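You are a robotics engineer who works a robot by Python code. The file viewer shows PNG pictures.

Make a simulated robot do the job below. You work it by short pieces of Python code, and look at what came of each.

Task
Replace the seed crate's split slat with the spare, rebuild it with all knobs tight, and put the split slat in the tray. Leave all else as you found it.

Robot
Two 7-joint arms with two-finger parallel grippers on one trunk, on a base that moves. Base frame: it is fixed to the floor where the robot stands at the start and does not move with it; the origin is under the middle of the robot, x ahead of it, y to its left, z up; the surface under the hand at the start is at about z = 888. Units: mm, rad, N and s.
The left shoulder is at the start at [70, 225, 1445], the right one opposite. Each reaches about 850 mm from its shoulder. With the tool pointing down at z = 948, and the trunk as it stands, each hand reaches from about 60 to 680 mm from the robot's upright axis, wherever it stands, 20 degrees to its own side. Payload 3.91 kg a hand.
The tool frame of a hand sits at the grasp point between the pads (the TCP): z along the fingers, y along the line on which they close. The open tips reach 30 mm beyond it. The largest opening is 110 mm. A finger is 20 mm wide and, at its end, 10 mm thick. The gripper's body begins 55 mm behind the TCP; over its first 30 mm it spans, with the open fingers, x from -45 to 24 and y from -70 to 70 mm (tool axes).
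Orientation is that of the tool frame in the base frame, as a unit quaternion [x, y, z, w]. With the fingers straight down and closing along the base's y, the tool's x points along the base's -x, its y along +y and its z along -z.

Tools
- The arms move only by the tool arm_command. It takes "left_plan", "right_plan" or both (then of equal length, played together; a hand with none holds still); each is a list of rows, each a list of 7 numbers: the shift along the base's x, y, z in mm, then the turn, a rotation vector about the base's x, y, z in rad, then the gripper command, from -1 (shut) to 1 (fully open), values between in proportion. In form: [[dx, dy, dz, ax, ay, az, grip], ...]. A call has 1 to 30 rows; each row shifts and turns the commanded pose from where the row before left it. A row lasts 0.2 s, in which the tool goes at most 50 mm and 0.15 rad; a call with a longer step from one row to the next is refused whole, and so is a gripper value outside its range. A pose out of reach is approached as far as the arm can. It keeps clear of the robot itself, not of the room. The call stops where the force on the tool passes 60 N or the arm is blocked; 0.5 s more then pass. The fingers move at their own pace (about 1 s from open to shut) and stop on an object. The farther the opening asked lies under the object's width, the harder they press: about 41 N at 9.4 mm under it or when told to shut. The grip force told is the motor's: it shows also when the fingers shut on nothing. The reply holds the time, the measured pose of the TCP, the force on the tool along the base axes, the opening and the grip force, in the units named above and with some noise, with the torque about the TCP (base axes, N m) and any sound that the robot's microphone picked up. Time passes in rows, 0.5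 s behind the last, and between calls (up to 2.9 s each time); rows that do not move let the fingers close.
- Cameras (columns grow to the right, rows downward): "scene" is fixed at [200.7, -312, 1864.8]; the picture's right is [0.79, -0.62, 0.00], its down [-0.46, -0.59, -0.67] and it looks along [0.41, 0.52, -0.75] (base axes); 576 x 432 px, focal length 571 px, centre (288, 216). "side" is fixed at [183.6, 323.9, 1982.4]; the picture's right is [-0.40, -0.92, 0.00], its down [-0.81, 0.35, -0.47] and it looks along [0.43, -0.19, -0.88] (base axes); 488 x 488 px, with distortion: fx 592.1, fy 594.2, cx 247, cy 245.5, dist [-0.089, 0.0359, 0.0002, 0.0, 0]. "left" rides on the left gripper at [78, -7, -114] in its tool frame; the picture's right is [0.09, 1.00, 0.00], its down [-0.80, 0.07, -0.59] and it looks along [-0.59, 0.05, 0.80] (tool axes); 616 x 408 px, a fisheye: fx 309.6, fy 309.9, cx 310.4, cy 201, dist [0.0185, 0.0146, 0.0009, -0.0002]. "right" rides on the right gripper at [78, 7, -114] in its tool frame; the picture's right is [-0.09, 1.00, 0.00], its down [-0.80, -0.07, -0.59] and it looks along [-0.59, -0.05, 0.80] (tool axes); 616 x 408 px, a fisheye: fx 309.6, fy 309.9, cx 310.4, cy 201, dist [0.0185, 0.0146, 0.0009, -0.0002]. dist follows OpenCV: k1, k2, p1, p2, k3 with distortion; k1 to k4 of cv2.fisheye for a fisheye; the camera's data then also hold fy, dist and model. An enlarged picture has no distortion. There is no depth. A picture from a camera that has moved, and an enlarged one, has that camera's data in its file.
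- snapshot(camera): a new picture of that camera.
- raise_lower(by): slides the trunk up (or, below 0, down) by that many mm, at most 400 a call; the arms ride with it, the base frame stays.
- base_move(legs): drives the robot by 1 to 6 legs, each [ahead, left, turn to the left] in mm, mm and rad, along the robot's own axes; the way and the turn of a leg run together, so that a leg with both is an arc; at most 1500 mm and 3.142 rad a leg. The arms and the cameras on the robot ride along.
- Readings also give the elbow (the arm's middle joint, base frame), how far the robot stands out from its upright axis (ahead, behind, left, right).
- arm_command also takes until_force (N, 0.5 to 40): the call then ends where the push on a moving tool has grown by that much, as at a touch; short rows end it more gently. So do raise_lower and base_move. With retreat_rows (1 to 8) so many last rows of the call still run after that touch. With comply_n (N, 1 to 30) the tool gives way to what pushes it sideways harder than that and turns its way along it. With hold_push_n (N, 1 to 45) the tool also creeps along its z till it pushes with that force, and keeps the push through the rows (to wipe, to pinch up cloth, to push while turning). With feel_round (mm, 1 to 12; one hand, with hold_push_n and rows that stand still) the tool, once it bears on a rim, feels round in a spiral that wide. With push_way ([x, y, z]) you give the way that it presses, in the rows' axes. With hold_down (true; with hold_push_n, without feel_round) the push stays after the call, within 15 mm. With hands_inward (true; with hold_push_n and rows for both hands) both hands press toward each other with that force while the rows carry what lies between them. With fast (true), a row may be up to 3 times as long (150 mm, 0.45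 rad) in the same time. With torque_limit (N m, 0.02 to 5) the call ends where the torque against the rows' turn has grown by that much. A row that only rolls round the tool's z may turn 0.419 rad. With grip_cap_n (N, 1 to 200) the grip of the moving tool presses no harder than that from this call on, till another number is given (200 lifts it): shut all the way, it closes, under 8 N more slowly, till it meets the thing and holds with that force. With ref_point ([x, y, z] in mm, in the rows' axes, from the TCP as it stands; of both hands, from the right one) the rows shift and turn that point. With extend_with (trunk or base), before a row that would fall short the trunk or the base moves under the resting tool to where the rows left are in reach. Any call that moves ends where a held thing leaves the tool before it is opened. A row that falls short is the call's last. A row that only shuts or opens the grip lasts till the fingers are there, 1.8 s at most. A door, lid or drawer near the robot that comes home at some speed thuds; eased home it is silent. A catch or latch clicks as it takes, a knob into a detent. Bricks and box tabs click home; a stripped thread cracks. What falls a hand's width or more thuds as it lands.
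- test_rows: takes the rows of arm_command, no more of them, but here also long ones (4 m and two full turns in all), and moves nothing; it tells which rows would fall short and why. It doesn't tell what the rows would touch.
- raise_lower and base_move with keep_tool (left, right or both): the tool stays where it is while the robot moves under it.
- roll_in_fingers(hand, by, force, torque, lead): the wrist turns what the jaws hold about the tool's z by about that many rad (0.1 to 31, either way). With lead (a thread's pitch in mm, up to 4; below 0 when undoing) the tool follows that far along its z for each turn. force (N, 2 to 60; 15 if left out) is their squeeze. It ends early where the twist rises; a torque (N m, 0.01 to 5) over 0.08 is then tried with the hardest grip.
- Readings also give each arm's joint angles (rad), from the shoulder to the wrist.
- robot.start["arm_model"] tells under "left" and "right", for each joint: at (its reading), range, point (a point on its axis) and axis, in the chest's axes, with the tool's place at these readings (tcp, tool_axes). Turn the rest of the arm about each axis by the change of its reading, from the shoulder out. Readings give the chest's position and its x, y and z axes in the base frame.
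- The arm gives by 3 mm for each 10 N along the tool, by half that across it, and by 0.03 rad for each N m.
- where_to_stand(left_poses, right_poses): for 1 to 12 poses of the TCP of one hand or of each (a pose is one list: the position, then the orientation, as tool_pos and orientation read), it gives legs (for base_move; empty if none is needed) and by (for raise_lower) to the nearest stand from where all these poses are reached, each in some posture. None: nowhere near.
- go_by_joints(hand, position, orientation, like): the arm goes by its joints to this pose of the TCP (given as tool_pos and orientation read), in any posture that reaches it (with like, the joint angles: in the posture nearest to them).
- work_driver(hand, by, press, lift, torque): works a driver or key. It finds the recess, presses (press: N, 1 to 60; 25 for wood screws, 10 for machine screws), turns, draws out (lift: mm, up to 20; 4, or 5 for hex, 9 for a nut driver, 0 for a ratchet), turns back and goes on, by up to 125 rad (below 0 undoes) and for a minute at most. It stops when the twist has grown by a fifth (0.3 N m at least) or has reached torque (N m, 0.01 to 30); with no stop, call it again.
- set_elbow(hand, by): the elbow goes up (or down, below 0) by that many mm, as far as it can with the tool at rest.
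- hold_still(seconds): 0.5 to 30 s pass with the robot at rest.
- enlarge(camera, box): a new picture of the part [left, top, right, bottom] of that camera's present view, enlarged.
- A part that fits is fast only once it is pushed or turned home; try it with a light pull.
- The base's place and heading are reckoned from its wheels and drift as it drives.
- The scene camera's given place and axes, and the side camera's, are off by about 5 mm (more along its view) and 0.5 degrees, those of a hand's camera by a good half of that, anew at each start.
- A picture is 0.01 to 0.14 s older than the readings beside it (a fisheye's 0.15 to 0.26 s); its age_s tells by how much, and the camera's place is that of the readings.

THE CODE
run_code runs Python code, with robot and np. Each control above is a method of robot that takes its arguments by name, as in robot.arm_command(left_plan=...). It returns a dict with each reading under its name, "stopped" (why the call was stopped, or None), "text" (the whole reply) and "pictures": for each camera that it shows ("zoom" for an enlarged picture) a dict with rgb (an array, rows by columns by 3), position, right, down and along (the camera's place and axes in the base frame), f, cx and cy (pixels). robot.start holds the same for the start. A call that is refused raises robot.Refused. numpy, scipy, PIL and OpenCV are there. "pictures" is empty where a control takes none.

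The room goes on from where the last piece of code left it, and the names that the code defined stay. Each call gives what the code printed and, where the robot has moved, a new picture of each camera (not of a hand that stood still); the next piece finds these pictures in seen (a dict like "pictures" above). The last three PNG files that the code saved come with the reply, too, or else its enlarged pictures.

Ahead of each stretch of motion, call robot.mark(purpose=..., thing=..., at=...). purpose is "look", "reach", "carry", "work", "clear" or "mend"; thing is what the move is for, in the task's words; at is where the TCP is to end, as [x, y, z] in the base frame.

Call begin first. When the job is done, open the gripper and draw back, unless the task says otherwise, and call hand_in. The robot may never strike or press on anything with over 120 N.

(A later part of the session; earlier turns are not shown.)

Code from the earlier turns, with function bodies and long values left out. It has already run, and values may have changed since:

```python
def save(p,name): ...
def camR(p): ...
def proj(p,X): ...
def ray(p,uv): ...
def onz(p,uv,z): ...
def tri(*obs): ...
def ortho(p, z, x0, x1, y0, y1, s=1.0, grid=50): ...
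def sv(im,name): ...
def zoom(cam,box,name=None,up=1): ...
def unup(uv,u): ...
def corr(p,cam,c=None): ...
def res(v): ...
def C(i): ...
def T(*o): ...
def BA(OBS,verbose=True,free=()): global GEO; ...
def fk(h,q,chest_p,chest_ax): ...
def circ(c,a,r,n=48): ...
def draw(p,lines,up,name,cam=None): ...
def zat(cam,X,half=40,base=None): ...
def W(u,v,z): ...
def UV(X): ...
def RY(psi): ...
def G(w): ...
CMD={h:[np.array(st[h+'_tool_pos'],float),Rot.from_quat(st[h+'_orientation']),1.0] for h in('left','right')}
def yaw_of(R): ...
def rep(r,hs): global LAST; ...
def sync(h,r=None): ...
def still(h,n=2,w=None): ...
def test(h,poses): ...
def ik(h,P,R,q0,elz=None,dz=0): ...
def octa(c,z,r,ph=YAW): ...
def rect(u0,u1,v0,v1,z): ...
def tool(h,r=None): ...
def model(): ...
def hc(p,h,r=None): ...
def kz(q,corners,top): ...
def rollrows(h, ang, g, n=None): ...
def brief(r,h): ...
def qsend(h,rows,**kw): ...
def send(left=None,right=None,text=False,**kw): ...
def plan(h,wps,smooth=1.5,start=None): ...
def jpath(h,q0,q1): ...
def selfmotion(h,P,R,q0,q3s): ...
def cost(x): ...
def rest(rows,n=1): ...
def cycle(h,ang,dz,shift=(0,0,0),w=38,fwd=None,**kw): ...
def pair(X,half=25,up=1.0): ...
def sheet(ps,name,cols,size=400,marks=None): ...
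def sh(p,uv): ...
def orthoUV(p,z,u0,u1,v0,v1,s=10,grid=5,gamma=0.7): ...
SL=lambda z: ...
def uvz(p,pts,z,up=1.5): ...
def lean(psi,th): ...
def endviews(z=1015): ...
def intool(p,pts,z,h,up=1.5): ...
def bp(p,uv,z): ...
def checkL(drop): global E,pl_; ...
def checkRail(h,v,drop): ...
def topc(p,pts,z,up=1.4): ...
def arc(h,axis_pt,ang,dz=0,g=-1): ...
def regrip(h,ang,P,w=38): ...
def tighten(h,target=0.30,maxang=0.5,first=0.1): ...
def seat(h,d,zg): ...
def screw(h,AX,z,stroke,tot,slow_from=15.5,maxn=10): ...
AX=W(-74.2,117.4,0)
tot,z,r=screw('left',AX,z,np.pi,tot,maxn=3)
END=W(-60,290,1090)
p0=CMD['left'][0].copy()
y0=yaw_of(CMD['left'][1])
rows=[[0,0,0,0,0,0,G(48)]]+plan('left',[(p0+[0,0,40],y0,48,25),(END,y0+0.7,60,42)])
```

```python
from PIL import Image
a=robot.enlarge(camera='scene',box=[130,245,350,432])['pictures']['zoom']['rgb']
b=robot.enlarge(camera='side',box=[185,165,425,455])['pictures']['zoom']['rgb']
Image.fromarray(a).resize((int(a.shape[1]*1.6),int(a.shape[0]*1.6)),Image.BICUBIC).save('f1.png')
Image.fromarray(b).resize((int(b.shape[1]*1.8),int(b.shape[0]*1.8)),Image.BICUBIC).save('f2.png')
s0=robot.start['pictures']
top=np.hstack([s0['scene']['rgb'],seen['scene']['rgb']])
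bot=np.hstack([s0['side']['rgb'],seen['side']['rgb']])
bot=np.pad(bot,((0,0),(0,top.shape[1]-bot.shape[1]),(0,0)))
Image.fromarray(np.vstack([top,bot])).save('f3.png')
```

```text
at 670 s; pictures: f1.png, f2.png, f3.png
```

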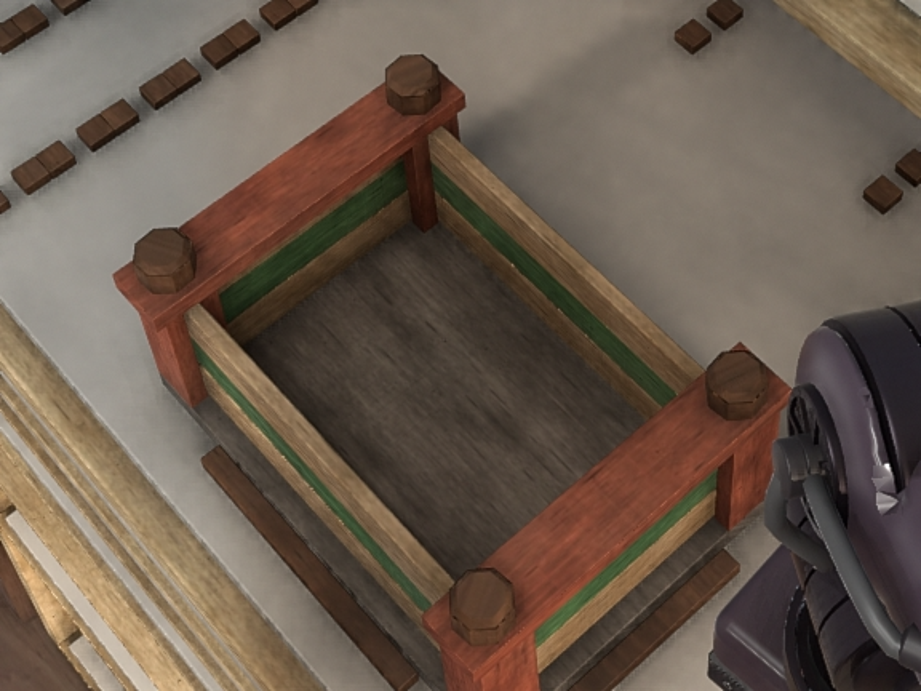

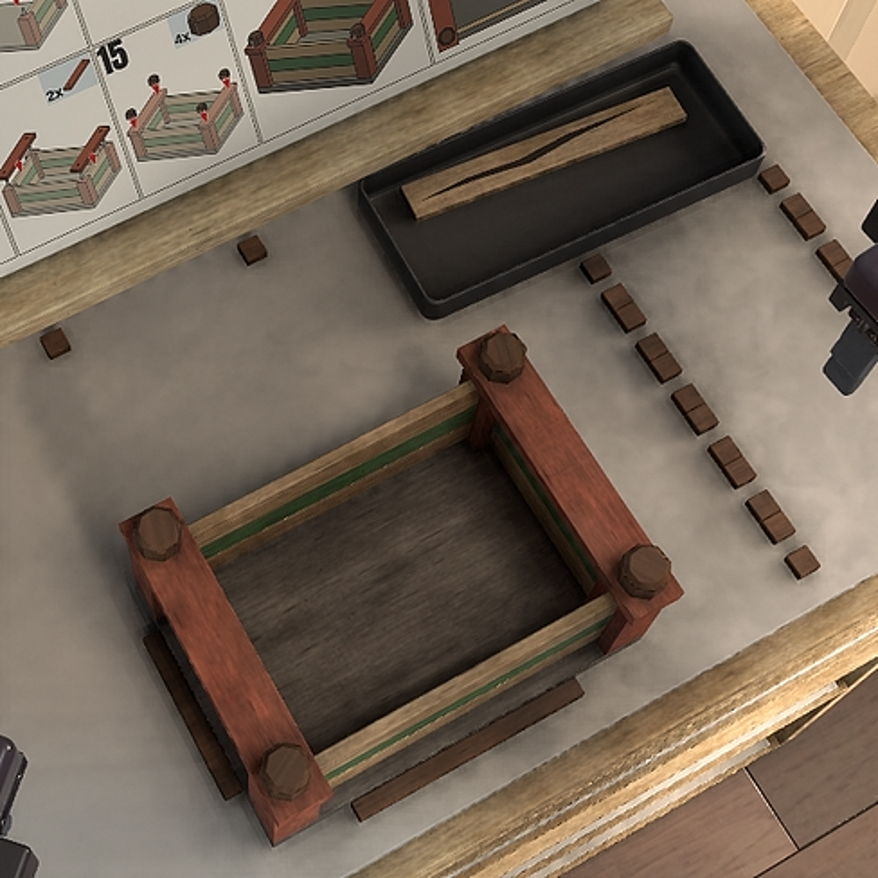

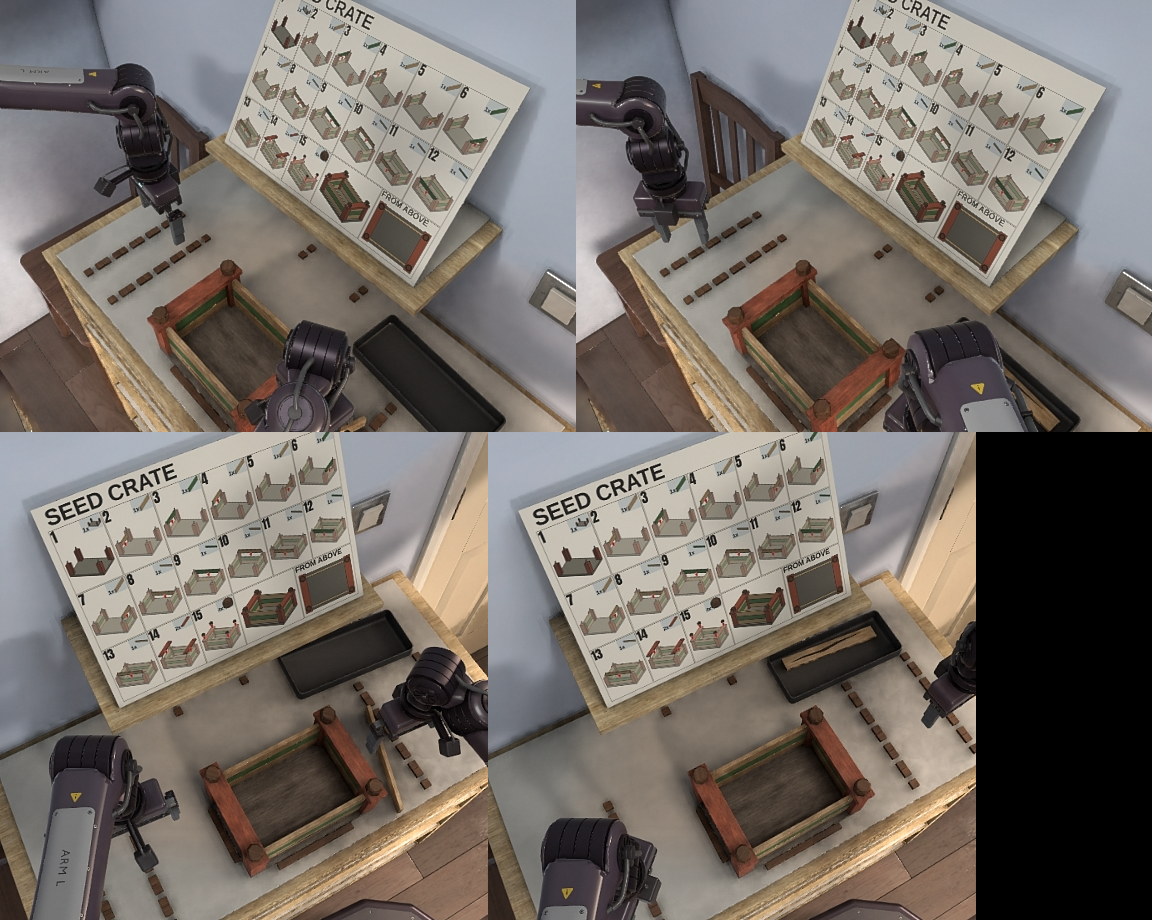

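```python
ps=[zat('scene',W(u,v,1012),half=20) for u,v in[(-75,117),(76,116),(-75,-114),(75,-115)]]
sheet(ps,'k.png',2,size=400)
```

```text
at 670 s; pictures: k.png
```

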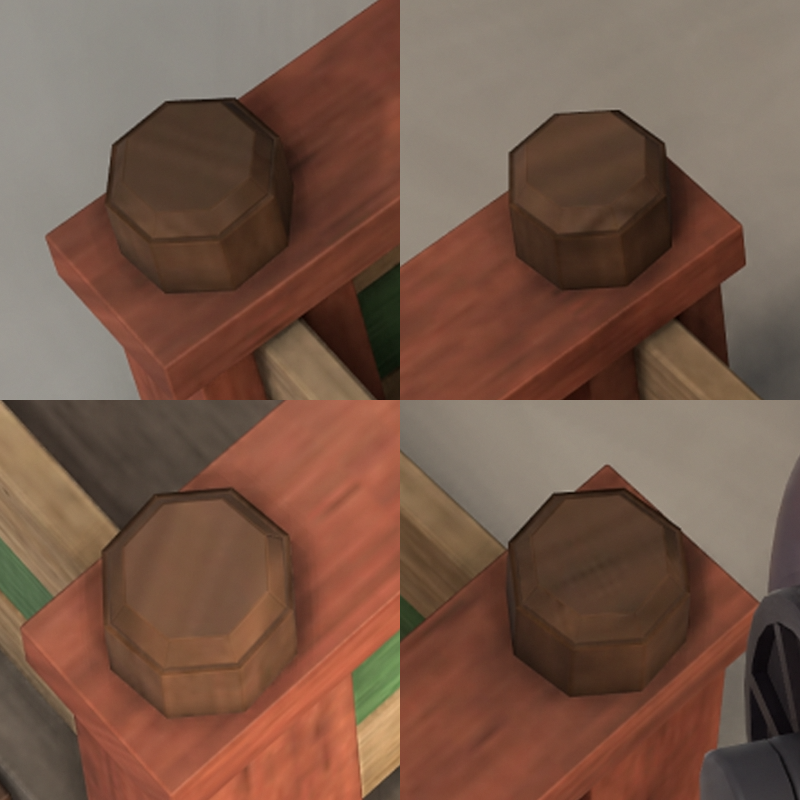

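Request:
hand_in()

```text
Handed in.
```

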